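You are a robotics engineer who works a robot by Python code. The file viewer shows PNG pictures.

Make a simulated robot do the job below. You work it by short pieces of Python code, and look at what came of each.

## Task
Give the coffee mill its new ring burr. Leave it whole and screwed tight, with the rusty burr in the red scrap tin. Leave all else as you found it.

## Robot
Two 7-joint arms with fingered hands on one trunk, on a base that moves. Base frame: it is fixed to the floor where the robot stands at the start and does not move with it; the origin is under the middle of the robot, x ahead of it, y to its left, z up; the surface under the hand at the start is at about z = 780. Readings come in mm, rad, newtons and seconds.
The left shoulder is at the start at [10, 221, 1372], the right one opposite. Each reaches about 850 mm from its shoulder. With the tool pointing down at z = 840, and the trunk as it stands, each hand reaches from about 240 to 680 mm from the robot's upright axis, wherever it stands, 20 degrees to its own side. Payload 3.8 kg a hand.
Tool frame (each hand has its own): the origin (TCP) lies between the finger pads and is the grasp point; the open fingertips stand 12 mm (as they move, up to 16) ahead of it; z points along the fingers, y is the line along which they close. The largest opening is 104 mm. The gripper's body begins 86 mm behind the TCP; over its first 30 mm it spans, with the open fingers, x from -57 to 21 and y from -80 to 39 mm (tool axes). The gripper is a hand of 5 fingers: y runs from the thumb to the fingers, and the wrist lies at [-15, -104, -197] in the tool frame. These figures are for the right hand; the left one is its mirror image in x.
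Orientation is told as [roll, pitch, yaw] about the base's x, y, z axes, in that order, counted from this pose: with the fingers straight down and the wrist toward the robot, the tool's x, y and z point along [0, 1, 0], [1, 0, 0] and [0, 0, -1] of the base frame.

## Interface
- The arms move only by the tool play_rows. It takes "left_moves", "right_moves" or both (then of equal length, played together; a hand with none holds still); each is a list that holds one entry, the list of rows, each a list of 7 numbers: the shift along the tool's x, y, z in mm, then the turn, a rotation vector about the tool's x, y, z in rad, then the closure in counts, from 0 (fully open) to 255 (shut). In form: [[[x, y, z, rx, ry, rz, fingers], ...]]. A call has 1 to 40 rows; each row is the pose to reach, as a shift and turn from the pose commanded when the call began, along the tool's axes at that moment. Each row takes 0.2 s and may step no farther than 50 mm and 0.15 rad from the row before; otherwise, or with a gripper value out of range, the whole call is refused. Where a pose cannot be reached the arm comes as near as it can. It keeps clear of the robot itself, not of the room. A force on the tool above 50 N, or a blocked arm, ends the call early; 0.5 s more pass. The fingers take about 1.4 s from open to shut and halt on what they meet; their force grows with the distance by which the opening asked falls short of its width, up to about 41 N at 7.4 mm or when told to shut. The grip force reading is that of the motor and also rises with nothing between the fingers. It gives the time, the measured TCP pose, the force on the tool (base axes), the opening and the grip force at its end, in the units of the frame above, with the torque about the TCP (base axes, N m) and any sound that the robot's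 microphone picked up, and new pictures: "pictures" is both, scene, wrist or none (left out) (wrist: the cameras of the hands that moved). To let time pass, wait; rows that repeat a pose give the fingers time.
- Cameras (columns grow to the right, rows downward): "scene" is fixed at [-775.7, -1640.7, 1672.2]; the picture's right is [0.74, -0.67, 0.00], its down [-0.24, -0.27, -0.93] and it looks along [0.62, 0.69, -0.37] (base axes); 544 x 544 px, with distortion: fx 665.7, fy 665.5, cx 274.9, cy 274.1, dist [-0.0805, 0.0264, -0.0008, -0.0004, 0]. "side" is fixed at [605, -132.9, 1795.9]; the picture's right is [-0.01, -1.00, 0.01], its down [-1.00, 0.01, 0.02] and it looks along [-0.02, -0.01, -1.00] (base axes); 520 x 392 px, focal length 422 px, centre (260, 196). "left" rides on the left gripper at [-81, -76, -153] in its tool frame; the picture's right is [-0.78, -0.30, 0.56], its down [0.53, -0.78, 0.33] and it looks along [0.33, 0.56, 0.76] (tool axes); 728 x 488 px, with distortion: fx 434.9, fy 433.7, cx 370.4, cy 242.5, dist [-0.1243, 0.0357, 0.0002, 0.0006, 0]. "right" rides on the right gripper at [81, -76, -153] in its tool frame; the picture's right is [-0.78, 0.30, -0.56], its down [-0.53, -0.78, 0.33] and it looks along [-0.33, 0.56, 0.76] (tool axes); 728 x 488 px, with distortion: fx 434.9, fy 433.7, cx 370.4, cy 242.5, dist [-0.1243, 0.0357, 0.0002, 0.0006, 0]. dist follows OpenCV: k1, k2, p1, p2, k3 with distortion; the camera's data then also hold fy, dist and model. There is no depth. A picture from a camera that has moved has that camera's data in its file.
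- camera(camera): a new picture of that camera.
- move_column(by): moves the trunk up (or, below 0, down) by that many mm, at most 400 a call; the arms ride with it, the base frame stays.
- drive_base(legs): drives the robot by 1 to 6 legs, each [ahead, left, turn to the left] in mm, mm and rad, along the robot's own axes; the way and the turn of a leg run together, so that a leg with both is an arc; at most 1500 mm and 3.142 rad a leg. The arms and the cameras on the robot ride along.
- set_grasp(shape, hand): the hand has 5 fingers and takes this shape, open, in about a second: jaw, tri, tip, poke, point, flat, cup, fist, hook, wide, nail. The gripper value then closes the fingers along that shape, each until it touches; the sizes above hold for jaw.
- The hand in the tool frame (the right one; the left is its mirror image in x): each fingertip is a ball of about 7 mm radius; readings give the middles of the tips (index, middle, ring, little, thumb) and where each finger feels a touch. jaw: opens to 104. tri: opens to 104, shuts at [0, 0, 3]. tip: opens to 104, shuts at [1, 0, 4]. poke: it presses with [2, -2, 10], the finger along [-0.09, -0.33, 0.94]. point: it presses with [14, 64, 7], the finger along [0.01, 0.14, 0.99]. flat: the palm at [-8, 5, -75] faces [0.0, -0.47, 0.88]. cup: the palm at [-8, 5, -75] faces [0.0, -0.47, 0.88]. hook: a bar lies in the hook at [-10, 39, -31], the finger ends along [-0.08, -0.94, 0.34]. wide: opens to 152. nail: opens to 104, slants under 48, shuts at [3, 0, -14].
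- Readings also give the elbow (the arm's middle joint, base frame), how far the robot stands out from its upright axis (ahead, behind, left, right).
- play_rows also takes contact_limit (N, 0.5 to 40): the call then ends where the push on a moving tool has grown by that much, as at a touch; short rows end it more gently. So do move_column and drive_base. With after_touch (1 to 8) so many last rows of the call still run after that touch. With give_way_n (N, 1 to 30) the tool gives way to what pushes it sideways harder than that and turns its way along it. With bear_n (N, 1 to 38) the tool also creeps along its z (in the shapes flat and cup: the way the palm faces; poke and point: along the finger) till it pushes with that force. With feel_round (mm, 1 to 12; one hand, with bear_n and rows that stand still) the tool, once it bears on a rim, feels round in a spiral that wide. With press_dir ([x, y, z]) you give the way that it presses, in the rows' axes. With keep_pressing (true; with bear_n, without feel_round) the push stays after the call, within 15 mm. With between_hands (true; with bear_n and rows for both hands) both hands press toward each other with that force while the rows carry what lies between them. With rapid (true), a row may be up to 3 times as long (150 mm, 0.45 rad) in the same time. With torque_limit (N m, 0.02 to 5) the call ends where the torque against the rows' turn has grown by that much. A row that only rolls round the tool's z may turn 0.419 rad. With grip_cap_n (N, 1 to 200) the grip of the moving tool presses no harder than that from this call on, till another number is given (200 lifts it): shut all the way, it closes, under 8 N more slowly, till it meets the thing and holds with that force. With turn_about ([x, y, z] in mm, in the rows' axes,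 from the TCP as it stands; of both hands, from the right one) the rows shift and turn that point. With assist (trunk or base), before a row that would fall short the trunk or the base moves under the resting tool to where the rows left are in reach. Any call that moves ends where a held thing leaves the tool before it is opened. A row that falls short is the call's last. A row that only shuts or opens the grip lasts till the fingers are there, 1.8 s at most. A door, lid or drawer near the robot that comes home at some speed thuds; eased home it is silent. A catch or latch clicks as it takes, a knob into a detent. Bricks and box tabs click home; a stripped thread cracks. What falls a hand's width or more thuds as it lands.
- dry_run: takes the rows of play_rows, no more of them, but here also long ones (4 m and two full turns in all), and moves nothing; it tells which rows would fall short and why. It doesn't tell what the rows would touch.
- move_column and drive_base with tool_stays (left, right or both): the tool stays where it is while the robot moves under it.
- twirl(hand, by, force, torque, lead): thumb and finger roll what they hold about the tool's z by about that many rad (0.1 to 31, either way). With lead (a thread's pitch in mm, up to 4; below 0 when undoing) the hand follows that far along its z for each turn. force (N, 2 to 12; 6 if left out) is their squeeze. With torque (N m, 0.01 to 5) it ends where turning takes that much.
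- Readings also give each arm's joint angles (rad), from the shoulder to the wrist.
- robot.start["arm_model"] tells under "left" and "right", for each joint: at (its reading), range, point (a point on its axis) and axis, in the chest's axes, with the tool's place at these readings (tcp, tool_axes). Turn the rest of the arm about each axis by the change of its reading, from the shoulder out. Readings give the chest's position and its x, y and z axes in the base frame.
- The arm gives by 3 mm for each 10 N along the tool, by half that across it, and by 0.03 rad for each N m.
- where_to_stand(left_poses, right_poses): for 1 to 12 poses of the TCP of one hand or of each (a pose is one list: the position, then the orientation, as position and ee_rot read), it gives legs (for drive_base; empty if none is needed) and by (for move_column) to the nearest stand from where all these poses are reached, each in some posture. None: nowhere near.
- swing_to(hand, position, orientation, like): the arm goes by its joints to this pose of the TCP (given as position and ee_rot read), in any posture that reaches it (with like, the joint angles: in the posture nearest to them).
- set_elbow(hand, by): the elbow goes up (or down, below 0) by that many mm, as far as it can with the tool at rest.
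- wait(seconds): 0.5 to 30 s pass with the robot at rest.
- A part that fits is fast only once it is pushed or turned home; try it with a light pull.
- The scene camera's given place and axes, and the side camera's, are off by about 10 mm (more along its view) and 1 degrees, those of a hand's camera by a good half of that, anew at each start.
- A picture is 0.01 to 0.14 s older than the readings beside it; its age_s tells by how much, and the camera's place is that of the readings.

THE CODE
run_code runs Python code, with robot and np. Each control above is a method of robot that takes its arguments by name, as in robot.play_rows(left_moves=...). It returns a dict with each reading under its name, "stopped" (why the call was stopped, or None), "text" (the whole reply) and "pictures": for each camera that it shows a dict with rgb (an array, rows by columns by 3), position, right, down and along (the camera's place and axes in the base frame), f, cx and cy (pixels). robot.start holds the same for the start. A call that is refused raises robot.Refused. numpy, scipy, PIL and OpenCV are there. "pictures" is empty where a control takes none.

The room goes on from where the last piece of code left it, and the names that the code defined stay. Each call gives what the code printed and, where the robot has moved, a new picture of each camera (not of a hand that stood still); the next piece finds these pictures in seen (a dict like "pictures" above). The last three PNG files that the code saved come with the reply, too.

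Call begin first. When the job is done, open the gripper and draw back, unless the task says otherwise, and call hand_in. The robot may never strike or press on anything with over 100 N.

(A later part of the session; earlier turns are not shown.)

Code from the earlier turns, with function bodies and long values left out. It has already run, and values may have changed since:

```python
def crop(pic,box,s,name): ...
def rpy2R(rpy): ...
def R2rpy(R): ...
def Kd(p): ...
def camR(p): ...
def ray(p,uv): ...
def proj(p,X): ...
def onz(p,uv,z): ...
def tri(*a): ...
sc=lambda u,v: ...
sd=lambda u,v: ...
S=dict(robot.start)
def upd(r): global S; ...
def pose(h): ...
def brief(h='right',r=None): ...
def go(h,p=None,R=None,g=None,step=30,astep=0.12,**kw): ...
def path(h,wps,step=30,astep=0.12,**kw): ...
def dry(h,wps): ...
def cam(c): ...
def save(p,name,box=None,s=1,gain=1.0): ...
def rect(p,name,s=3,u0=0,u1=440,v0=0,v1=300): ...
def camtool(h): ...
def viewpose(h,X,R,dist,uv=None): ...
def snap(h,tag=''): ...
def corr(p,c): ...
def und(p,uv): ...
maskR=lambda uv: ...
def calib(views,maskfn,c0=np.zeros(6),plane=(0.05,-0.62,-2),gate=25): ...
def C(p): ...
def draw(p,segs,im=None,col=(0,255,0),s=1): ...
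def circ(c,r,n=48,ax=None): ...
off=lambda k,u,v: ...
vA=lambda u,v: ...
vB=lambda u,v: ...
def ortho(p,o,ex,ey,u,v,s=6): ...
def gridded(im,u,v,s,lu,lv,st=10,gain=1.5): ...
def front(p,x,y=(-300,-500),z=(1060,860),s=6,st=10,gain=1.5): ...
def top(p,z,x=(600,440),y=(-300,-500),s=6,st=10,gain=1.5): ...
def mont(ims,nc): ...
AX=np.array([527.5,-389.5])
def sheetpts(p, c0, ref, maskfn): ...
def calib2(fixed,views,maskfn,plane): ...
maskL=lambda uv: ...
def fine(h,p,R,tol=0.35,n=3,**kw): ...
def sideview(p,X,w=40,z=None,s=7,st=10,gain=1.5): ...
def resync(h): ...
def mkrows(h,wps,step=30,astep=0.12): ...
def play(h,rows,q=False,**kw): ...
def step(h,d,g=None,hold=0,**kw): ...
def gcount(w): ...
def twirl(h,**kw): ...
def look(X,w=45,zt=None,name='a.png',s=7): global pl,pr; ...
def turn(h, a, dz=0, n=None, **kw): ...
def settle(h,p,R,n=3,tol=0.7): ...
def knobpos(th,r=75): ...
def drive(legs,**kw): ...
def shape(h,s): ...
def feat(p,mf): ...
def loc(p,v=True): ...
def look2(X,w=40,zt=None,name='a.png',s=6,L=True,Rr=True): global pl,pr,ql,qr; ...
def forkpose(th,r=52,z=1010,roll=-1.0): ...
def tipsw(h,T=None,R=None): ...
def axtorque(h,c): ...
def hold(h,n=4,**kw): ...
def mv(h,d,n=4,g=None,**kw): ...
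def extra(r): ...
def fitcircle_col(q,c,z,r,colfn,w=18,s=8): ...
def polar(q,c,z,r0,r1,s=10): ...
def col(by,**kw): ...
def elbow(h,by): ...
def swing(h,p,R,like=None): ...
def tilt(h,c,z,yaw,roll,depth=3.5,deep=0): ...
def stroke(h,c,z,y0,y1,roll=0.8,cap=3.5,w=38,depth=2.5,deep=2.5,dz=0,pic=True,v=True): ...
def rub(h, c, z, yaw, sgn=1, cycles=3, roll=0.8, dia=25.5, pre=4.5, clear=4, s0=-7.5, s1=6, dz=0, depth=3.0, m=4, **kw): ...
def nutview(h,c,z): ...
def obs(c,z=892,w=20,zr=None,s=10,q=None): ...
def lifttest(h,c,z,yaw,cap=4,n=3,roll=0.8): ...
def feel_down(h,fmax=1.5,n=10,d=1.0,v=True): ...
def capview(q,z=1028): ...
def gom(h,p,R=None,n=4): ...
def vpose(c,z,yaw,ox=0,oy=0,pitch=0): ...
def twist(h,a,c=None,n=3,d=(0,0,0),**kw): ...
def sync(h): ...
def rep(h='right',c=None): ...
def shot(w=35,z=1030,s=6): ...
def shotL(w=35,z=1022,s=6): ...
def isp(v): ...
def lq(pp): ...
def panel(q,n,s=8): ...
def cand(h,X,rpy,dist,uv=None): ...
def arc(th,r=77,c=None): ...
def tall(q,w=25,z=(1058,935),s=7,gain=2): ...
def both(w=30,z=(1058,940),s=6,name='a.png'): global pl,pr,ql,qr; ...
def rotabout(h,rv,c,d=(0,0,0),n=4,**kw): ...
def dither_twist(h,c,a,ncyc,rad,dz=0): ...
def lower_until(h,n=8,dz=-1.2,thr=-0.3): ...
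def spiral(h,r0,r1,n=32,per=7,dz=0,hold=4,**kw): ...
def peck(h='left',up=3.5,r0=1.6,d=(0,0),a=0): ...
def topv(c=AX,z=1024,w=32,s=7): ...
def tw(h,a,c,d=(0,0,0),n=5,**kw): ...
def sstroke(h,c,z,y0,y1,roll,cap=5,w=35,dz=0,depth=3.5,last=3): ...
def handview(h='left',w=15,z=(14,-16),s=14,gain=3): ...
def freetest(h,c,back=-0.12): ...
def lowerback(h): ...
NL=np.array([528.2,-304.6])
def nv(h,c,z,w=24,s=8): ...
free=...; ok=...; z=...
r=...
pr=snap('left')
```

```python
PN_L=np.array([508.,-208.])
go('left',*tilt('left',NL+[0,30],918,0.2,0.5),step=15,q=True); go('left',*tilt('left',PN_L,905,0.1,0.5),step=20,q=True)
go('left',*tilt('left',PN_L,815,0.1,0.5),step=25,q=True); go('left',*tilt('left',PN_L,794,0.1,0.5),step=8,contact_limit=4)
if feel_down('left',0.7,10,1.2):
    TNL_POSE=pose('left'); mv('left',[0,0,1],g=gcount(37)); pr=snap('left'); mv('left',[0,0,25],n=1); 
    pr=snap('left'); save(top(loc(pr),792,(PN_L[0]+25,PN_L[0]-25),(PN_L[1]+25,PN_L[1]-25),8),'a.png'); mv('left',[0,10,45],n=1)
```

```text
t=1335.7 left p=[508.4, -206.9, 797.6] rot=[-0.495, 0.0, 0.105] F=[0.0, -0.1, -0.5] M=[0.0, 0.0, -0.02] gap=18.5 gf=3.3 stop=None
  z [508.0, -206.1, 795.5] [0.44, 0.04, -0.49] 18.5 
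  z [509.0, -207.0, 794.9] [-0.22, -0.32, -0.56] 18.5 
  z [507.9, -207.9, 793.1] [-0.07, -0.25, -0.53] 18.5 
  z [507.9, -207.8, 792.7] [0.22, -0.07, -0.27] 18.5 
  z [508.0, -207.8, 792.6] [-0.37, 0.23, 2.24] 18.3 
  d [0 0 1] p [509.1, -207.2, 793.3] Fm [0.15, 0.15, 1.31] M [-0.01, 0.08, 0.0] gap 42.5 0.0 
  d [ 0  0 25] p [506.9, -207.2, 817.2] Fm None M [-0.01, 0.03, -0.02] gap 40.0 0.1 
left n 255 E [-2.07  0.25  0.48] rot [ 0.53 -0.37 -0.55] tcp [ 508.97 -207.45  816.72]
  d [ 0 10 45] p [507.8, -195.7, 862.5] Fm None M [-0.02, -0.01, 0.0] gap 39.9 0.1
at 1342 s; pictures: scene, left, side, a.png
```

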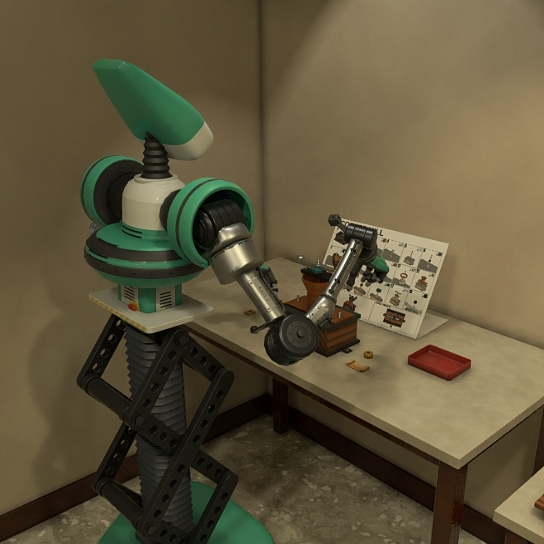

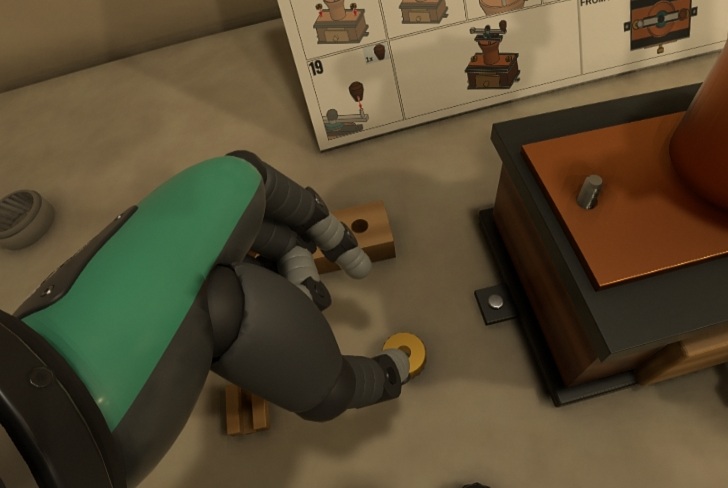

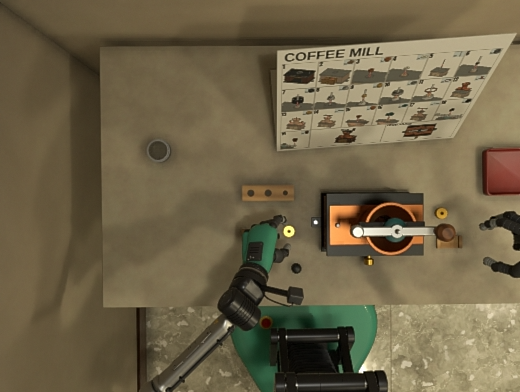

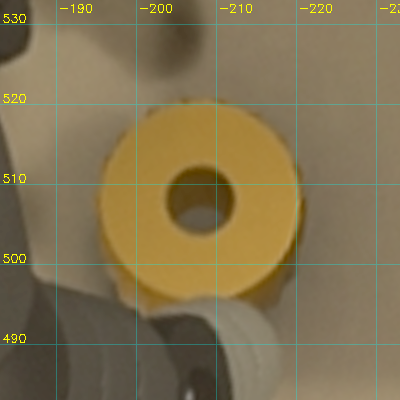

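```python
go('left',[470,-90,930],rpy2R([-0.3,0,0.0]),q=True); pa=snap('left'); qa=loc(pa)
go('left',[470,0,900],rpy2R([0,-0.6,-0.5]),q=True); pb=snap('left'); qb=loc(pb)
save(pa['rgb'],'a.png',None,2,1.2); save(pb['rgb'],'b.png',None,2,1.2)
```

```text
left n 534 E [-0.39  0.48 -0.08] rot [ 0.55 -0.38 -0.35] tcp [471.79 -89.68 930.18]
left n 2006 E [-0.57  0.42  0.17] rot [ 0.85 -0.67  0.45] tcp [471.87  -0.42 899.23]
at 1346 s; pictures: scene, left, side, a.png, b.png
```

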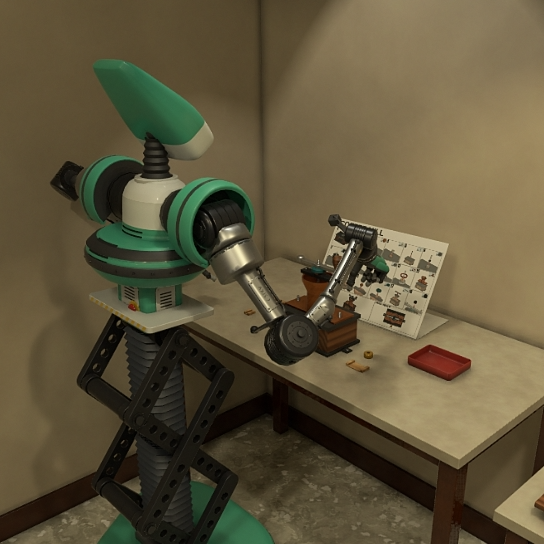

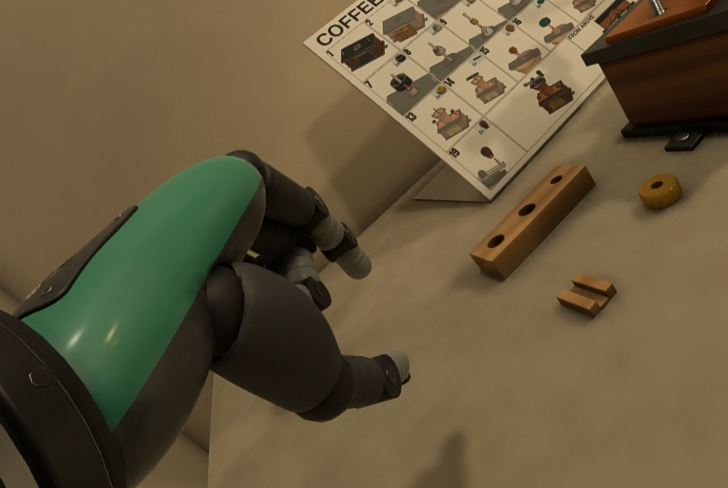

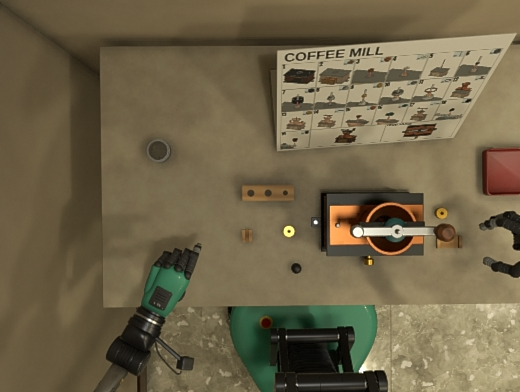

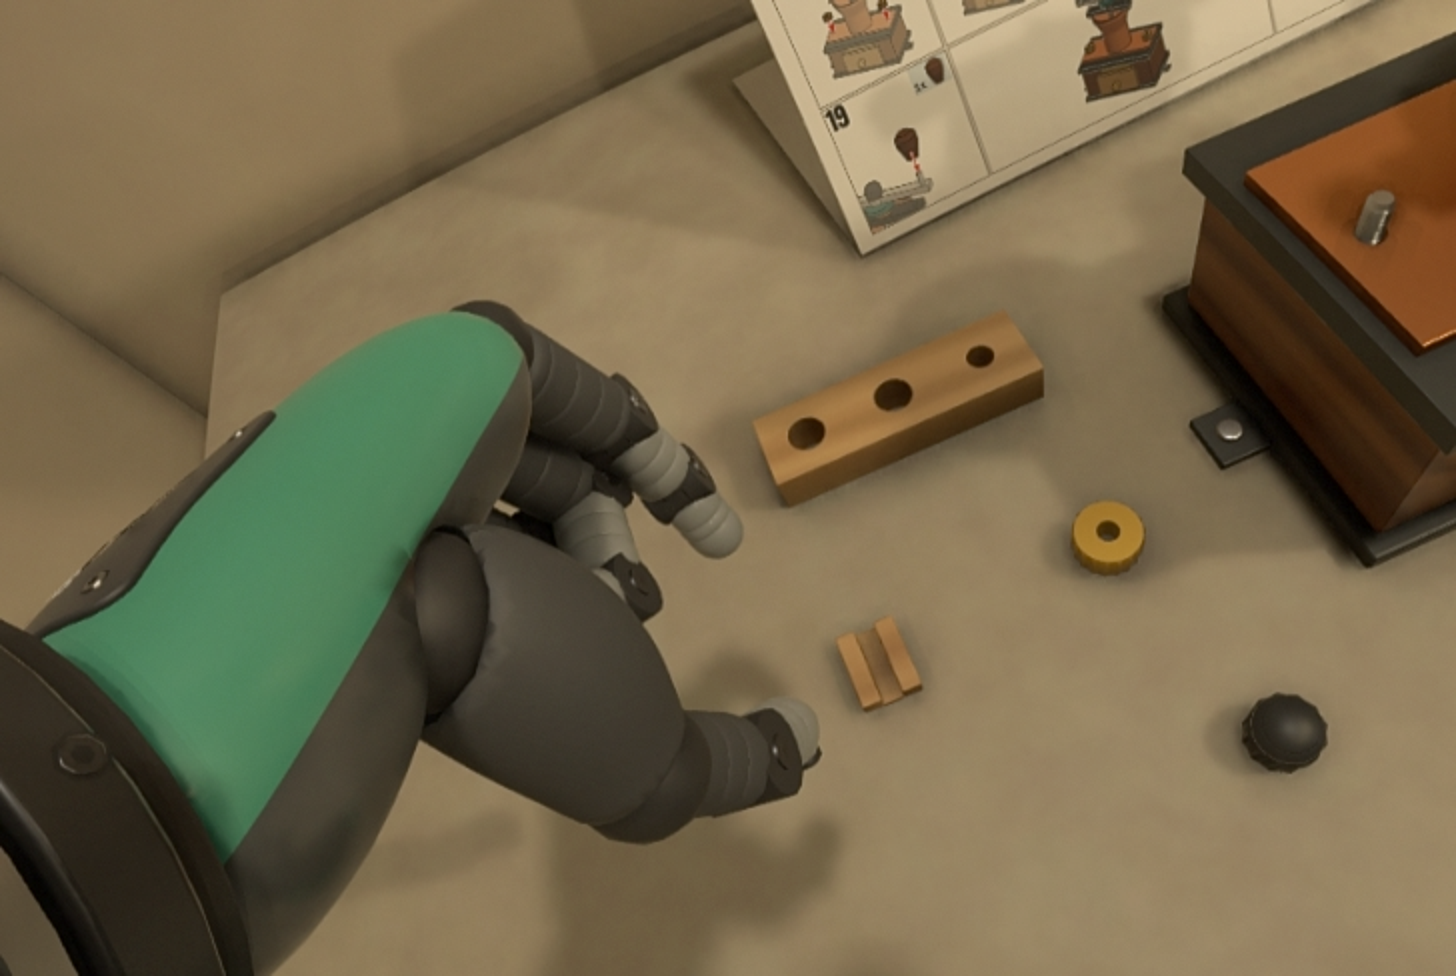

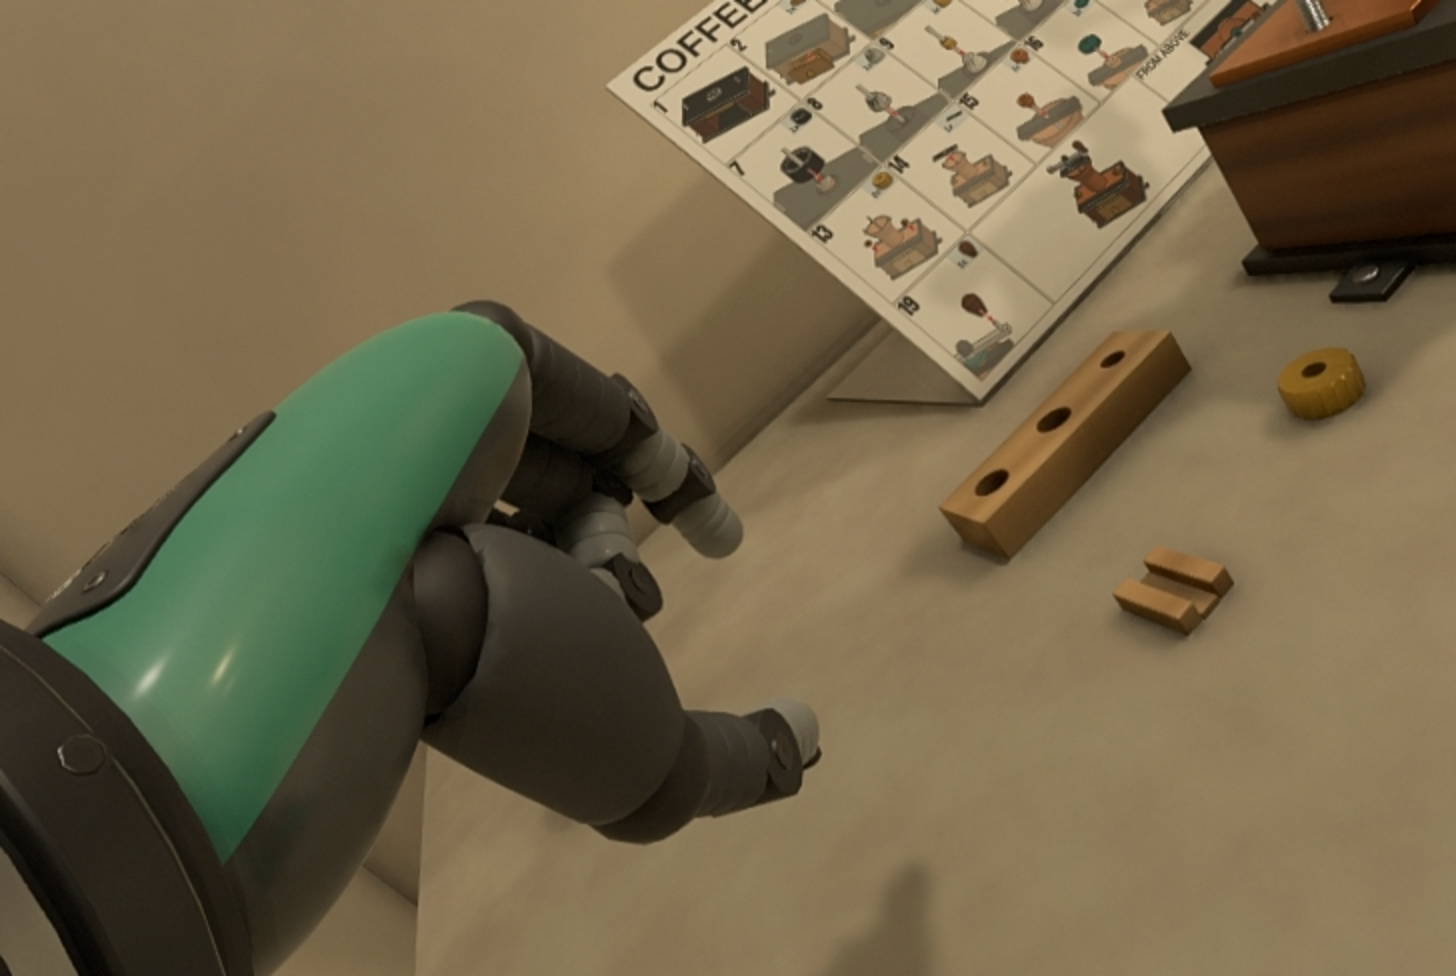

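```python
def t2(a,b,s=2,q1=None,q2=None):
    X,e=tri((q1 or qa,(a[0]/s-0.25,a[1]/s-0.25)),(q2 or qb,(b[0]/s-0.25,b[1]/s-0.25))); return X.round(1),e.round(1)
for n,a,b in [('hole1',(806,434),(992,482)),('hole2',(894,395),(1053,419)),('hole3',(980,356),(1113,358)),('rearL',(753,424),(939,510)),('frontL',(779,486),(981,524)),('rearR',(1005,312),(1113,332)),('frontR',(1043,368),(1171,331)),('botFL',(787,505),(1007,559)),
              ('g rl',(837,638),(1113,597)),('g fl',(863,708),(1177,618)),('g fr',(921,684),(1226,567)),('g rr',(891,617),(1156,547))]:
    print(n,*t2(a,b))
save(top(qa,796,(630,400),(-80,-250),5),'a.png')
```

```text
hole1 [ 599.2 -120.1  800. ] [0.1 0.1]
hole2 [ 599.3 -160.4  799.9] [0.4 0.4]
hole3 [ 598.7 -200.3  800.3] [0.1 0.1]
rearL [ 617.7 -100.4  797.9] [0.3 0.3]
frontL [ 582.2 -100.1  799.3] [1.1 1.1]
rearR [ 615.6 -219.7  799.5] [0.6 0.6]
frontR [ 581.  -219.8  799.4] [0. 0.]
botFL [584.1 -99.8 778.3] [0. 0.]
g rl [516.1 -98.1 783.5] [0.4 0.4]
g fl [485.2 -97.5 786.6] [0.4 0.4]
g fr [ 485.1 -120.8  785.5] [0.1 0.1]
g rr [ 514.2 -120.7  785.9] [0.4 0.4]
at 1346 s; pictures: a.png
```

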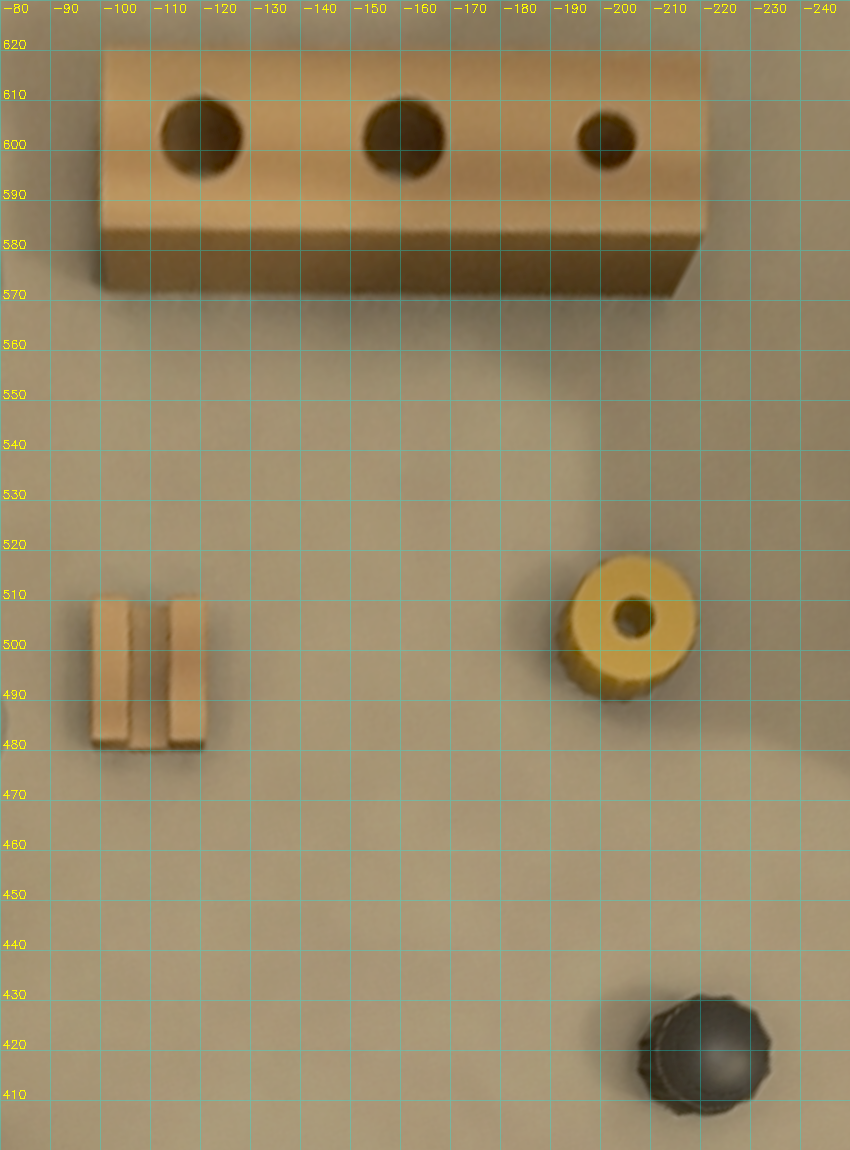

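```python
go('right',[470,-680,940],rpy2R([0.3,0,0.0]),q=True); pa=snap('right'); qa=loc(pa); print(S['right_joint angles'])
go('right',[450,-760,900],rpy2R([0,-0.6,0.5]),q=True); pb=snap('right'); qb=loc(pb); print(S['right_joint angles'])
save(pa['rgb'],'a.png',None,2,1.2); save(pb['rgb'],'b.png',None,2,1.2)
```

```text
right n 190 E [-0.22  0.05  0.26] rot [-0.05 -0.18 -0.71] tcp [ 468.52 -680.95  937.74]
[-0.192, 0.698, 0.426, 1.962, 1.065, -1.253, 0.054]
right n 2467 E [ 1.44 -0.36 -0.1 ] rot [1.44 0.38 0.45] tcp [ 447.96 -759.64  901.2 ]
[-0.246, 0.466, 0.705, 1.59, 1.726, -1.157, -1.34]
at 1349 s; pictures: scene, right, side, a.png, b.png
```

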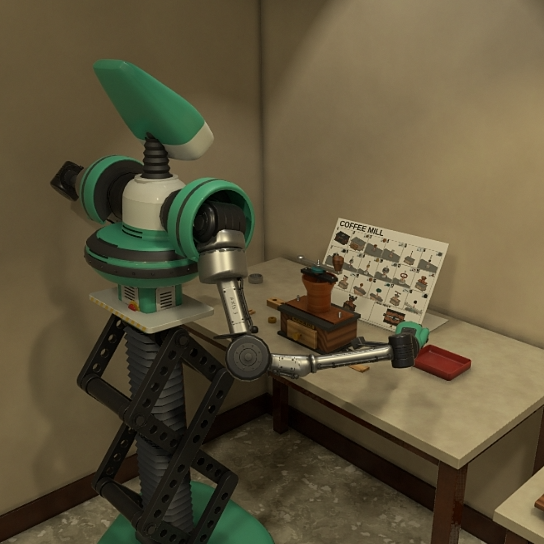

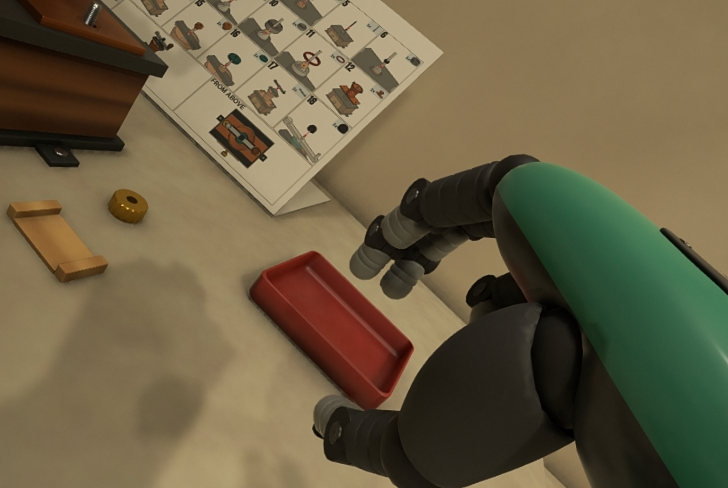

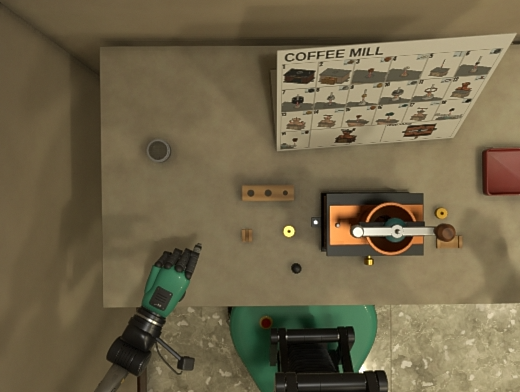

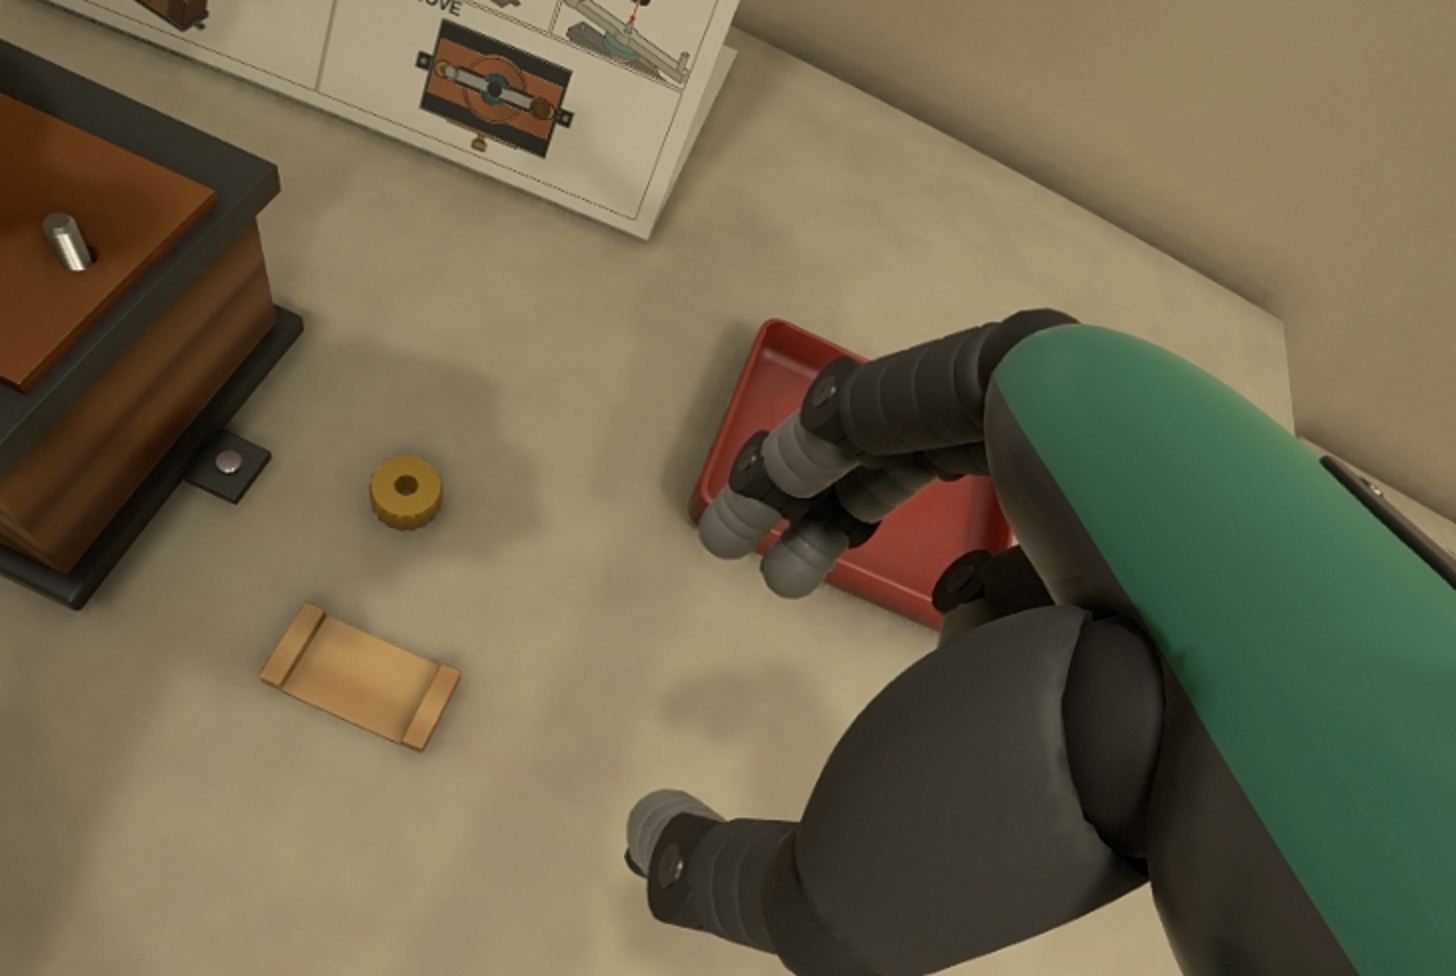

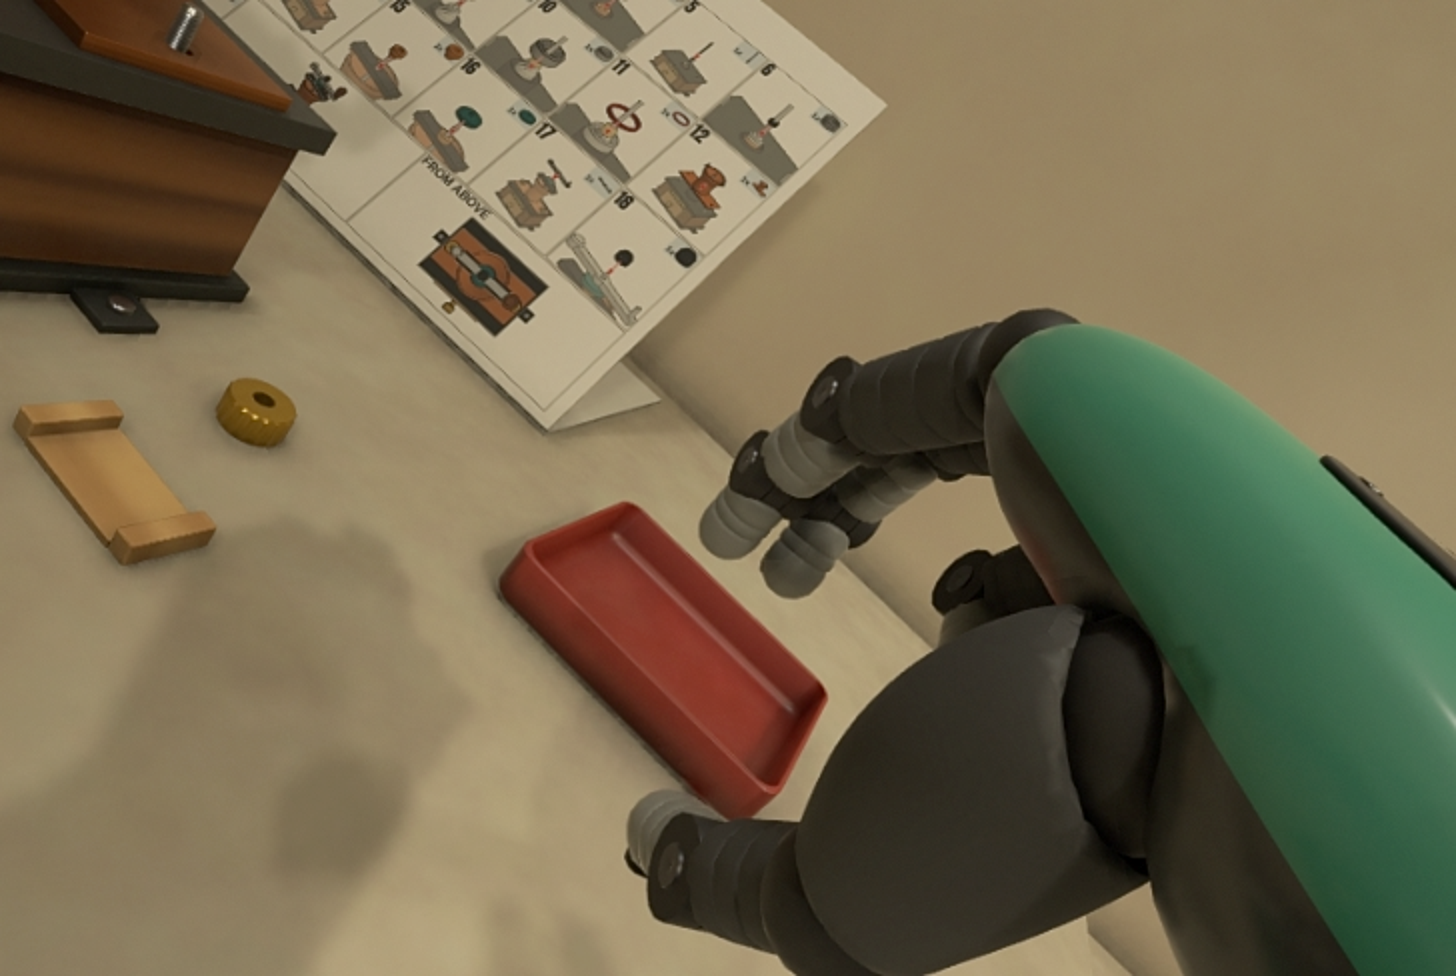

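```python
for n,a,b in [('c fl',(261,677),(21,406)),('c rl',(306,603),(113,401)),('c fr',(421,748),(127,545)),('c rr',(461,673),(216,526)),('tin rl',(772,320),(627,502)),('tin fl',(697,497),(526,545)),('nut',(406,485),(265,401))]:
    print(n,*t2(a,b))
for n,b in (('tin fr',(772,793)),('tin rr',(828,691))): print(n,onz(qb,(b[0]/2,b[1]/2),805))
save(mont([top(qa,786,(570,440),(-530,-660),5),top(qb,786,(570,440),(-530,-660),5)],2),'a.png'); save(top(qb,805,(740,560),(-640,-850),4),'b.png')
```

```text
c fl [ 460.2 -560.5  788.6] [0.4 0.4]
c rl [ 489.5 -560.5  788.3] [0. 0.]
c fr [ 459.9 -617.9  787.3] [0.7 0.7]
c rr [ 488.6 -619.1  788.6] [0.3 0.3]
tin rl [ 689.4 -671.9  803.2] [1.4 1.4]
tin fl [ 584.7 -672.4  805.5] [1.1 1.1]
nut [ 544.7 -569.5  791.5] [0.2 0.2]
tin fr [ 585.95 -807.57  805.  ]
tin rr [ 690.06 -807.64  805.  ]
at 1349 s; pictures: a.png, b.png
```

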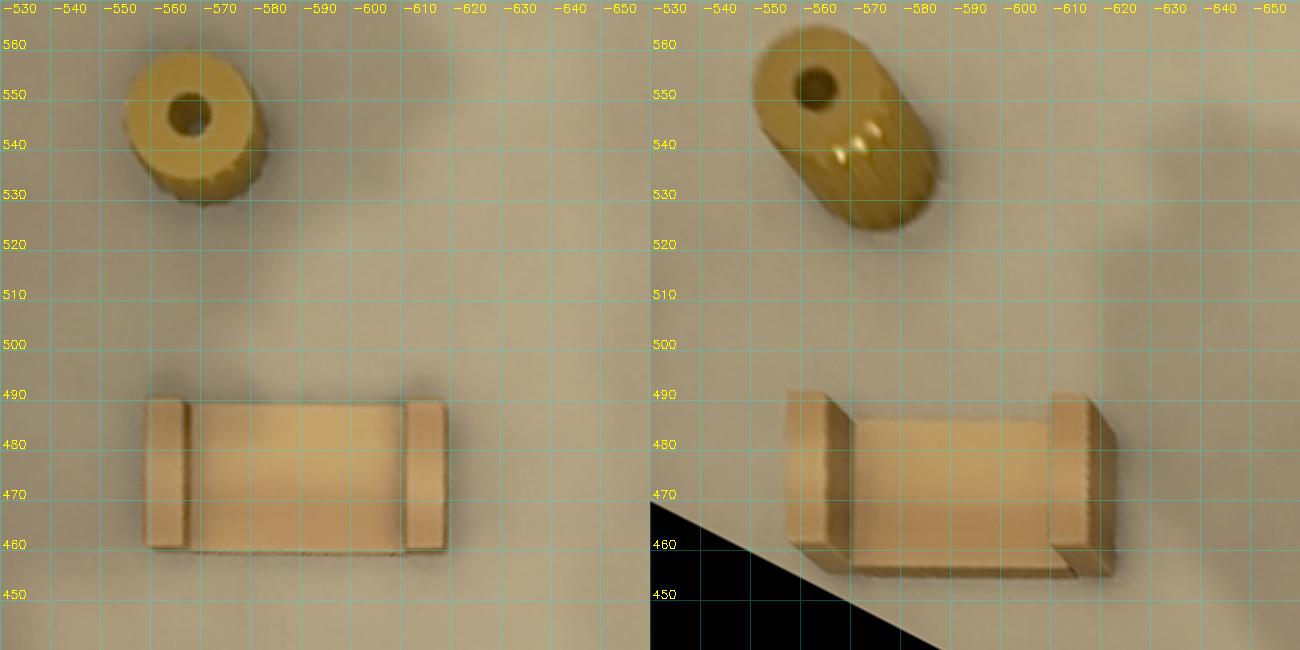

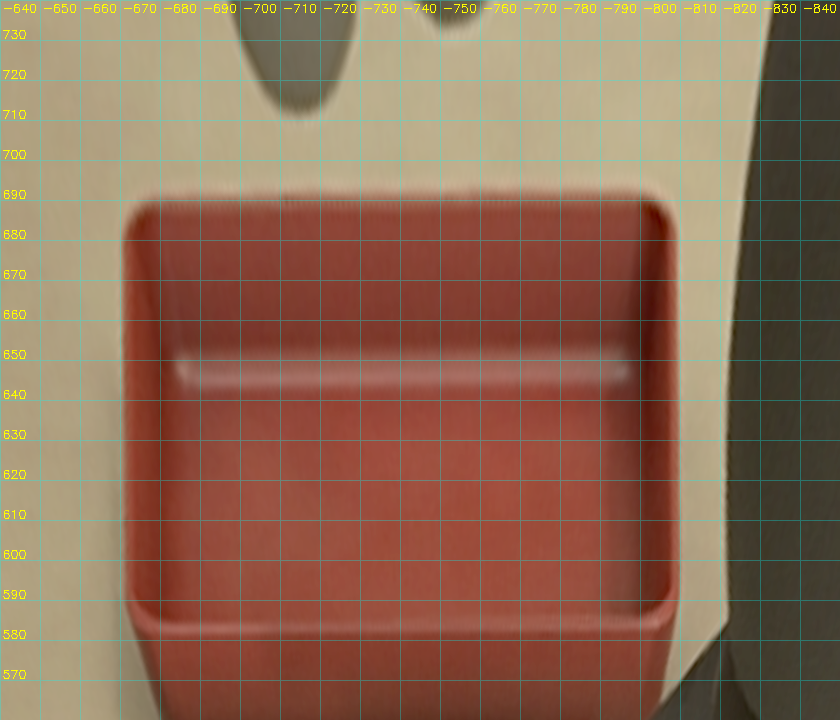

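```python
CRADLE=np.array([474.7,-589.5]); TIN=np.array([637.,-740.]); GROOVE=np.array([499.5,-109.3]); WOOD=np.array([599.,-160.]); PN_R=np.array([544.5,-569.2])
col(110)
go('left',[480,-200,1050],rpy2R([0,-0.95,-0.85]),q=True); go('left',[492,-232,1039]); print(S['left_joint angles'])
go('right',[470,-600,1100],rpy2R([0,0,0]),q=True); go('right',[527,-389,1100],g=gcount(36)); print(S['right_joint angles'])
pl=snap('left'); ql=loc(pl); pr=snap('right'); qr=loc(pr)
save(top(qr,1016,(570,485),(-295,-490),6),'a.png')
```

```text
[-435.0, 22.0] [19.6, -298.3, 1363.4] None
t=1353.6 left p=[491.0, -233.7, 1041.5] rot=[-0.009, -0.95, -0.838] F=[0.0, 0.5, 0.0] M=[-0.01, 0.01, 0.05] gap=39.9 gf=0.0 stop=None
[0.791, 1.052, -1.562, 1.873, -1.932, -0.536, 2.918]
t=1357.7 right p=[524.8, -389.2, 1099.3] rot=[-0.001, 0.001, 0.004] F=[-0.9, 1.1, -1.2] M=[0.02, 0.0, -0.01] gap=33.1 gf=0.1 stop=None
[0.435, 0.229, -0.489, 2.005, 0.098, -1.709, 0.538]
left n 2421 E [-0.14 -0.76 -1.2 ] rot [-2.1   0.71  0.48] tcp [ 491.14 -231.94 1042.  ]
right n 3385 E [ 0.17 -0.33  0.55] rot [-0.64  1.71 -0.76] tcp [ 524.63 -388.87 1098.75]
at 1358 s; pictures: scene, right, left, side, a.png
```

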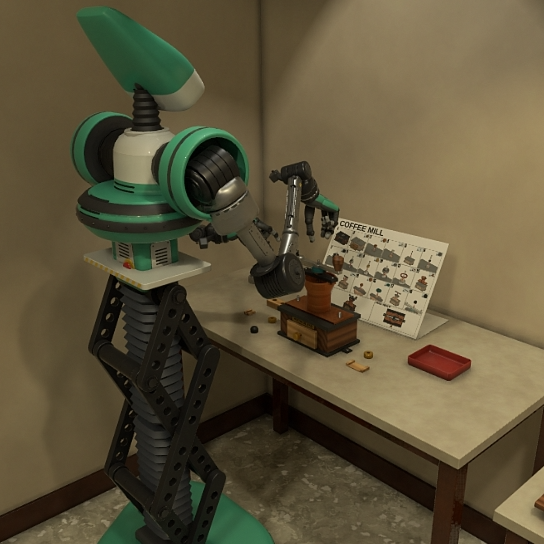

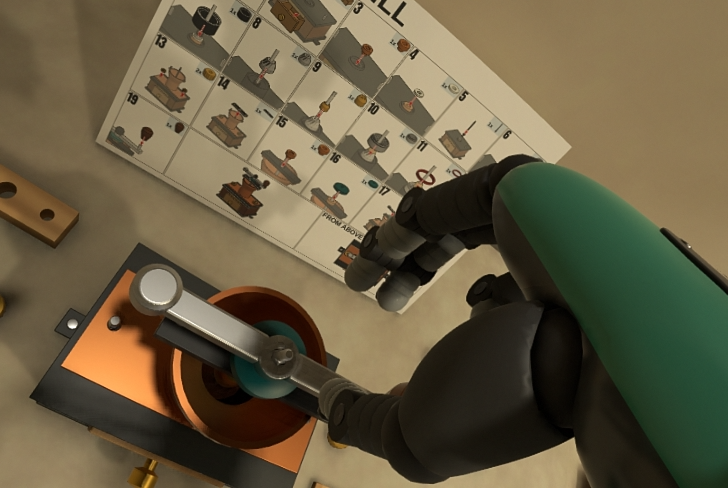

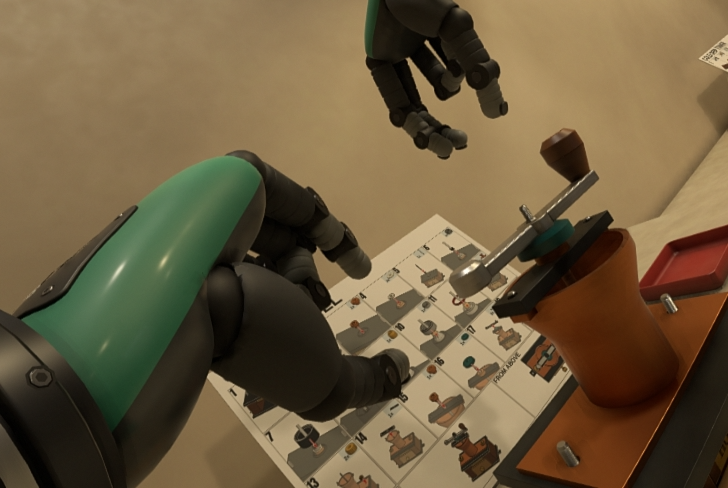

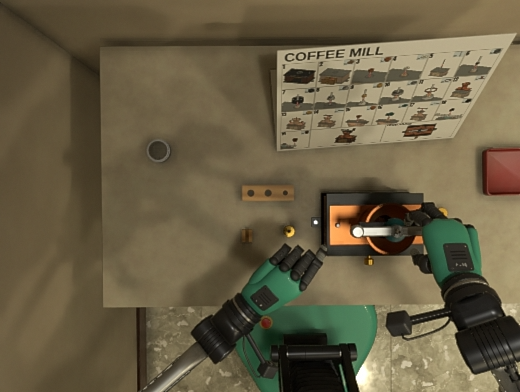

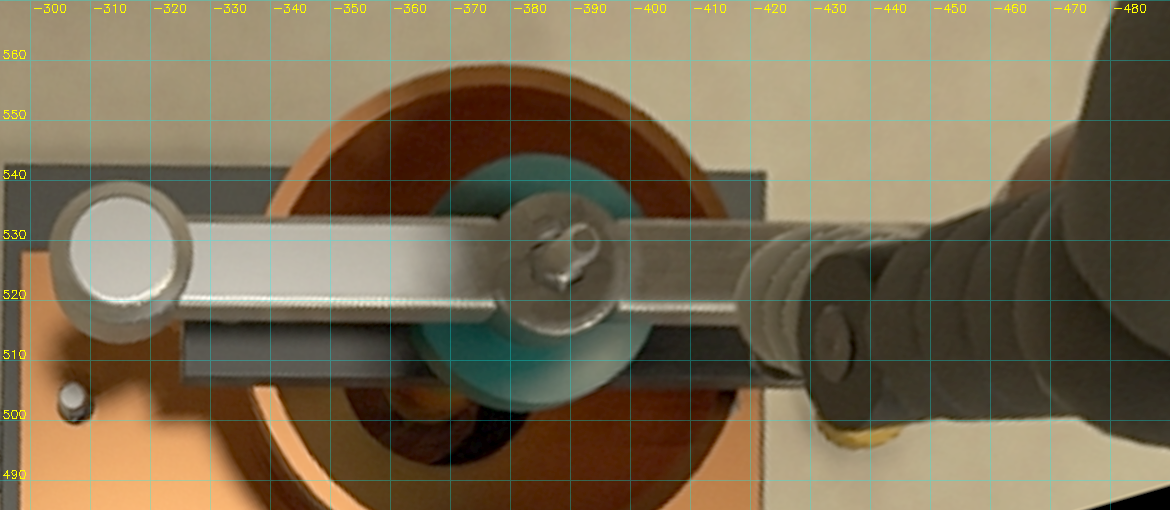

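```python
HUB=np.array([526.5,-388.3])
R0_=rpy2R([0,0,-0.01])
go('right',[HUB[0]-1,HUB[1],1045],R0_,q=True); go('right',[HUB[0]-1,HUB[1],1016.6],step=6,contact_limit=3); go('right',[HUB[0]-1,HUB[1],1016.6])
pl=snap('left'); ql=loc(pl); pr=snap('right'); qr=loc(pr)
save(mont([sideview(ql,[*AX,1025],50,s=7),top(qr,1014,(577,477),(-339,-439),7)],2),'a.png'); print(S['right_fingertips'])
```

```text
t=1360.1 right p=[524.0, -388.4, 1014.7] rot=[0.002, 0.001, -0.005] F=[0.1, 0.6, -0.4] M=[0.01, 0.0, 0.01] gap=33.1 gf=0.0 stop=None
t=1360.7 right p=[524.1, -388.4, 1014.9] rot=[0.002, 0.001, -0.005] F=[0.2, 0.0, 1.0] M=[0.01, 0.04, 0.01] gap=34.3 gf=0.1 stop=None
left n 2476 E [ 0.04 -0.56 -1.34] rot [-1.9   0.66  0.63] tcp [ 491.06 -230.64 1042.84]
right n 2289 E [0.01 0.78 0.56] rot [ 0.59  0.72 -1.93] tcp [ 524.09 -389.18 1014.34]
[[9.3, 24.6, 3.6], [-9.1, 24.9, 4.3], [-24.7, -7.2, -55.2], [-35.4, -7.9, -61.4], [0.1, -25.4, 3.3]]
at 1361 s; pictures: scene, right, side, a.png
```

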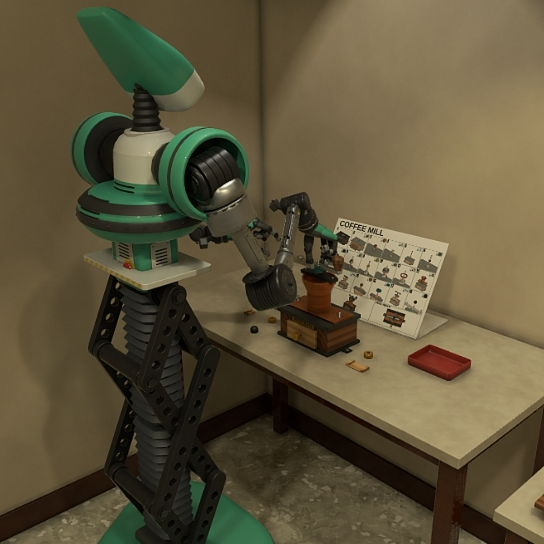

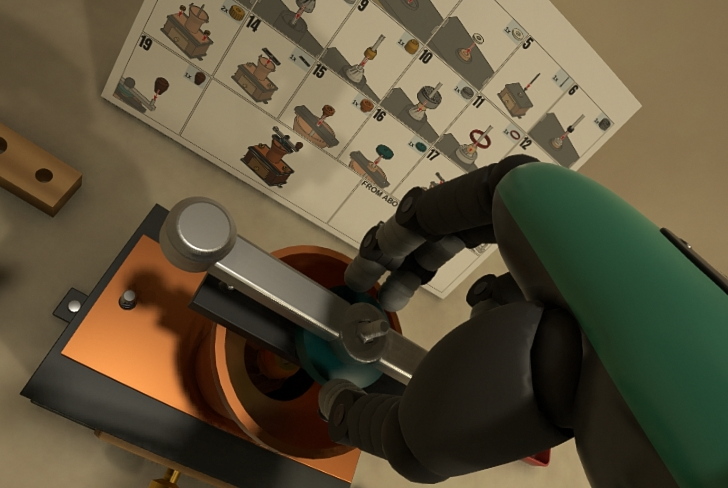

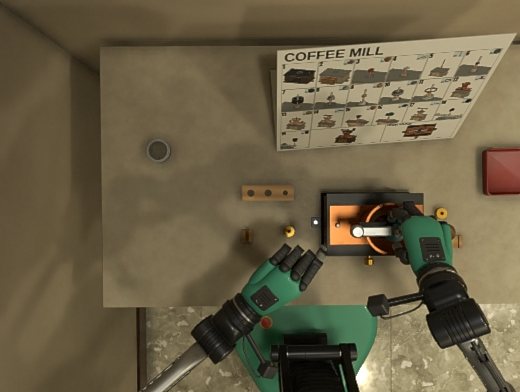

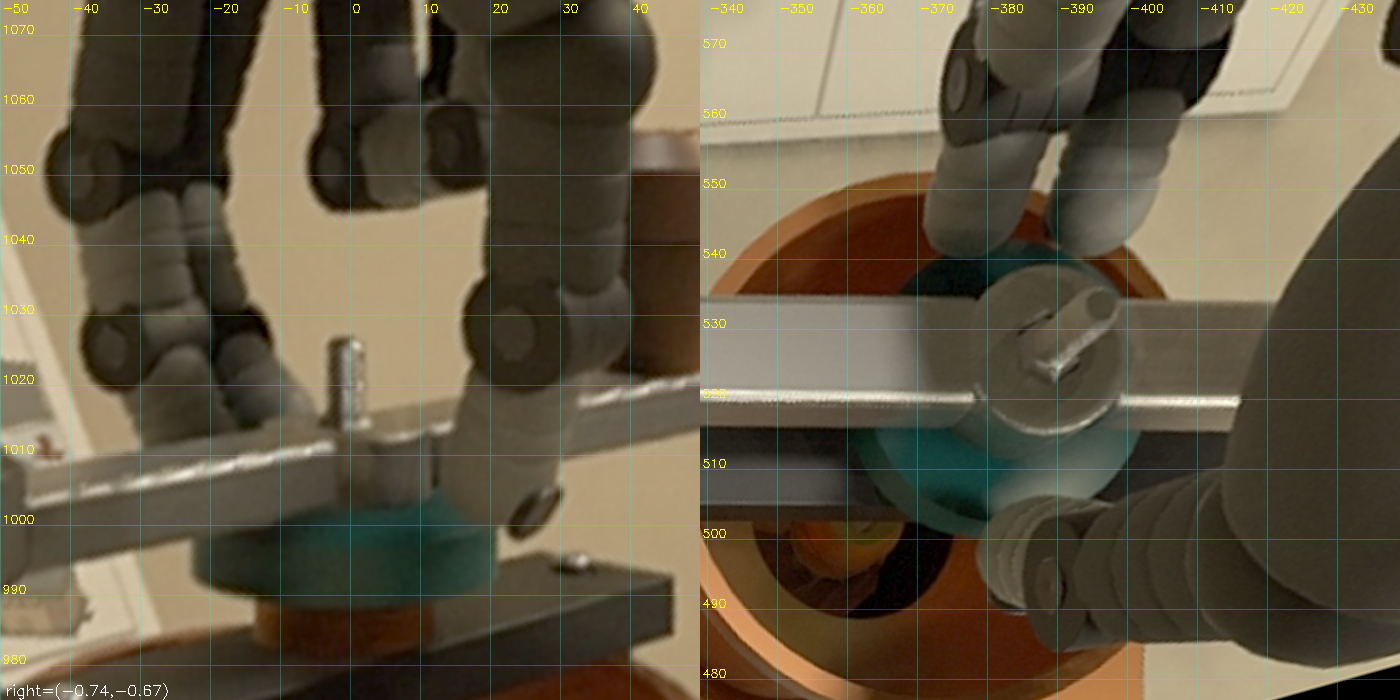

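```python
mv('right',[1.3,0.3,1.3])
r=mv('right',[0,0,0],g=255,grip_cap_n=5); print(r.get('right_touch'),r['right_fingertips'])
for i in range(4): r=mv('right',[0,0,1.5])
print(r.get('right_touch'))
pl=snap('left'); ql=loc(pl,False)
def plane_y(q,x=AX[0],y=(-290,-490),z=(1065,965),s=6,gain=1.6):
    u=(-y[0],-y[1]); v=(-z[0],-z[1]); return gridded(ortho(q,[x,0,0],[0,-1,0],[0,0,-1],u,v,s),u,v,s,lambda a:'%d'%-a,lambda a:'%d'%-a,10,gain)
save(plane_y(ql,519.5),'a.png')
```

```text
d [1.3 0.3 1.3] p [526.5, -388.3, 1018.1] Fm [0.14, 0.04, -0.15] M [-0.02, -0.03, 0.02] gap 34.5 0.1 
  d [0 0 0] p [527.1, -388.4, 1023.8] Fm [0.37, 0.03, 3.56] M [-0.07, 0.06, -0.03] gap 13.8 5.0 
[None, [-5.6, 8.7, 10.1], None, None, [-0.6, -13.0, 8.3]] [[7.9, 8.3, 3.5], [-9.0, 11.0, 2.5], [-24.6, -7.6, -60.9], [-36.1, -6.9, -65.5], [1.3, -12.7, 0.7]]
  d [0.  0.  1.5] p [526.4, -387.1, 1023.9] Fm [0.61, -0.46, 10.59] M [0.02, 0.01, 0.03] gap 10.6 4.9 
  d [0.  0.  1.5] p [525.7, -388.8, 1026.8] Fm [1.17, -0.35, 9.64] M [0.03, 0.04, -0.02] gap 5.7 0.1 
  d [0.  0.  1.5] p [527.2, -388.2, 1027.4] Fm [0.69, -0.27, 10.15] M [0.02, 0.0, 0.0] gap 0.0 4.6 
  d [0.  0.  1.5] p [527.4, -388.1, 1027.5] Fm [0.34, -0.19, 7.26] M [-0.03, 0.02, 0.02] gap 0.0 5.3 
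None
at 1368 s; pictures: scene, right, side, a.png
```

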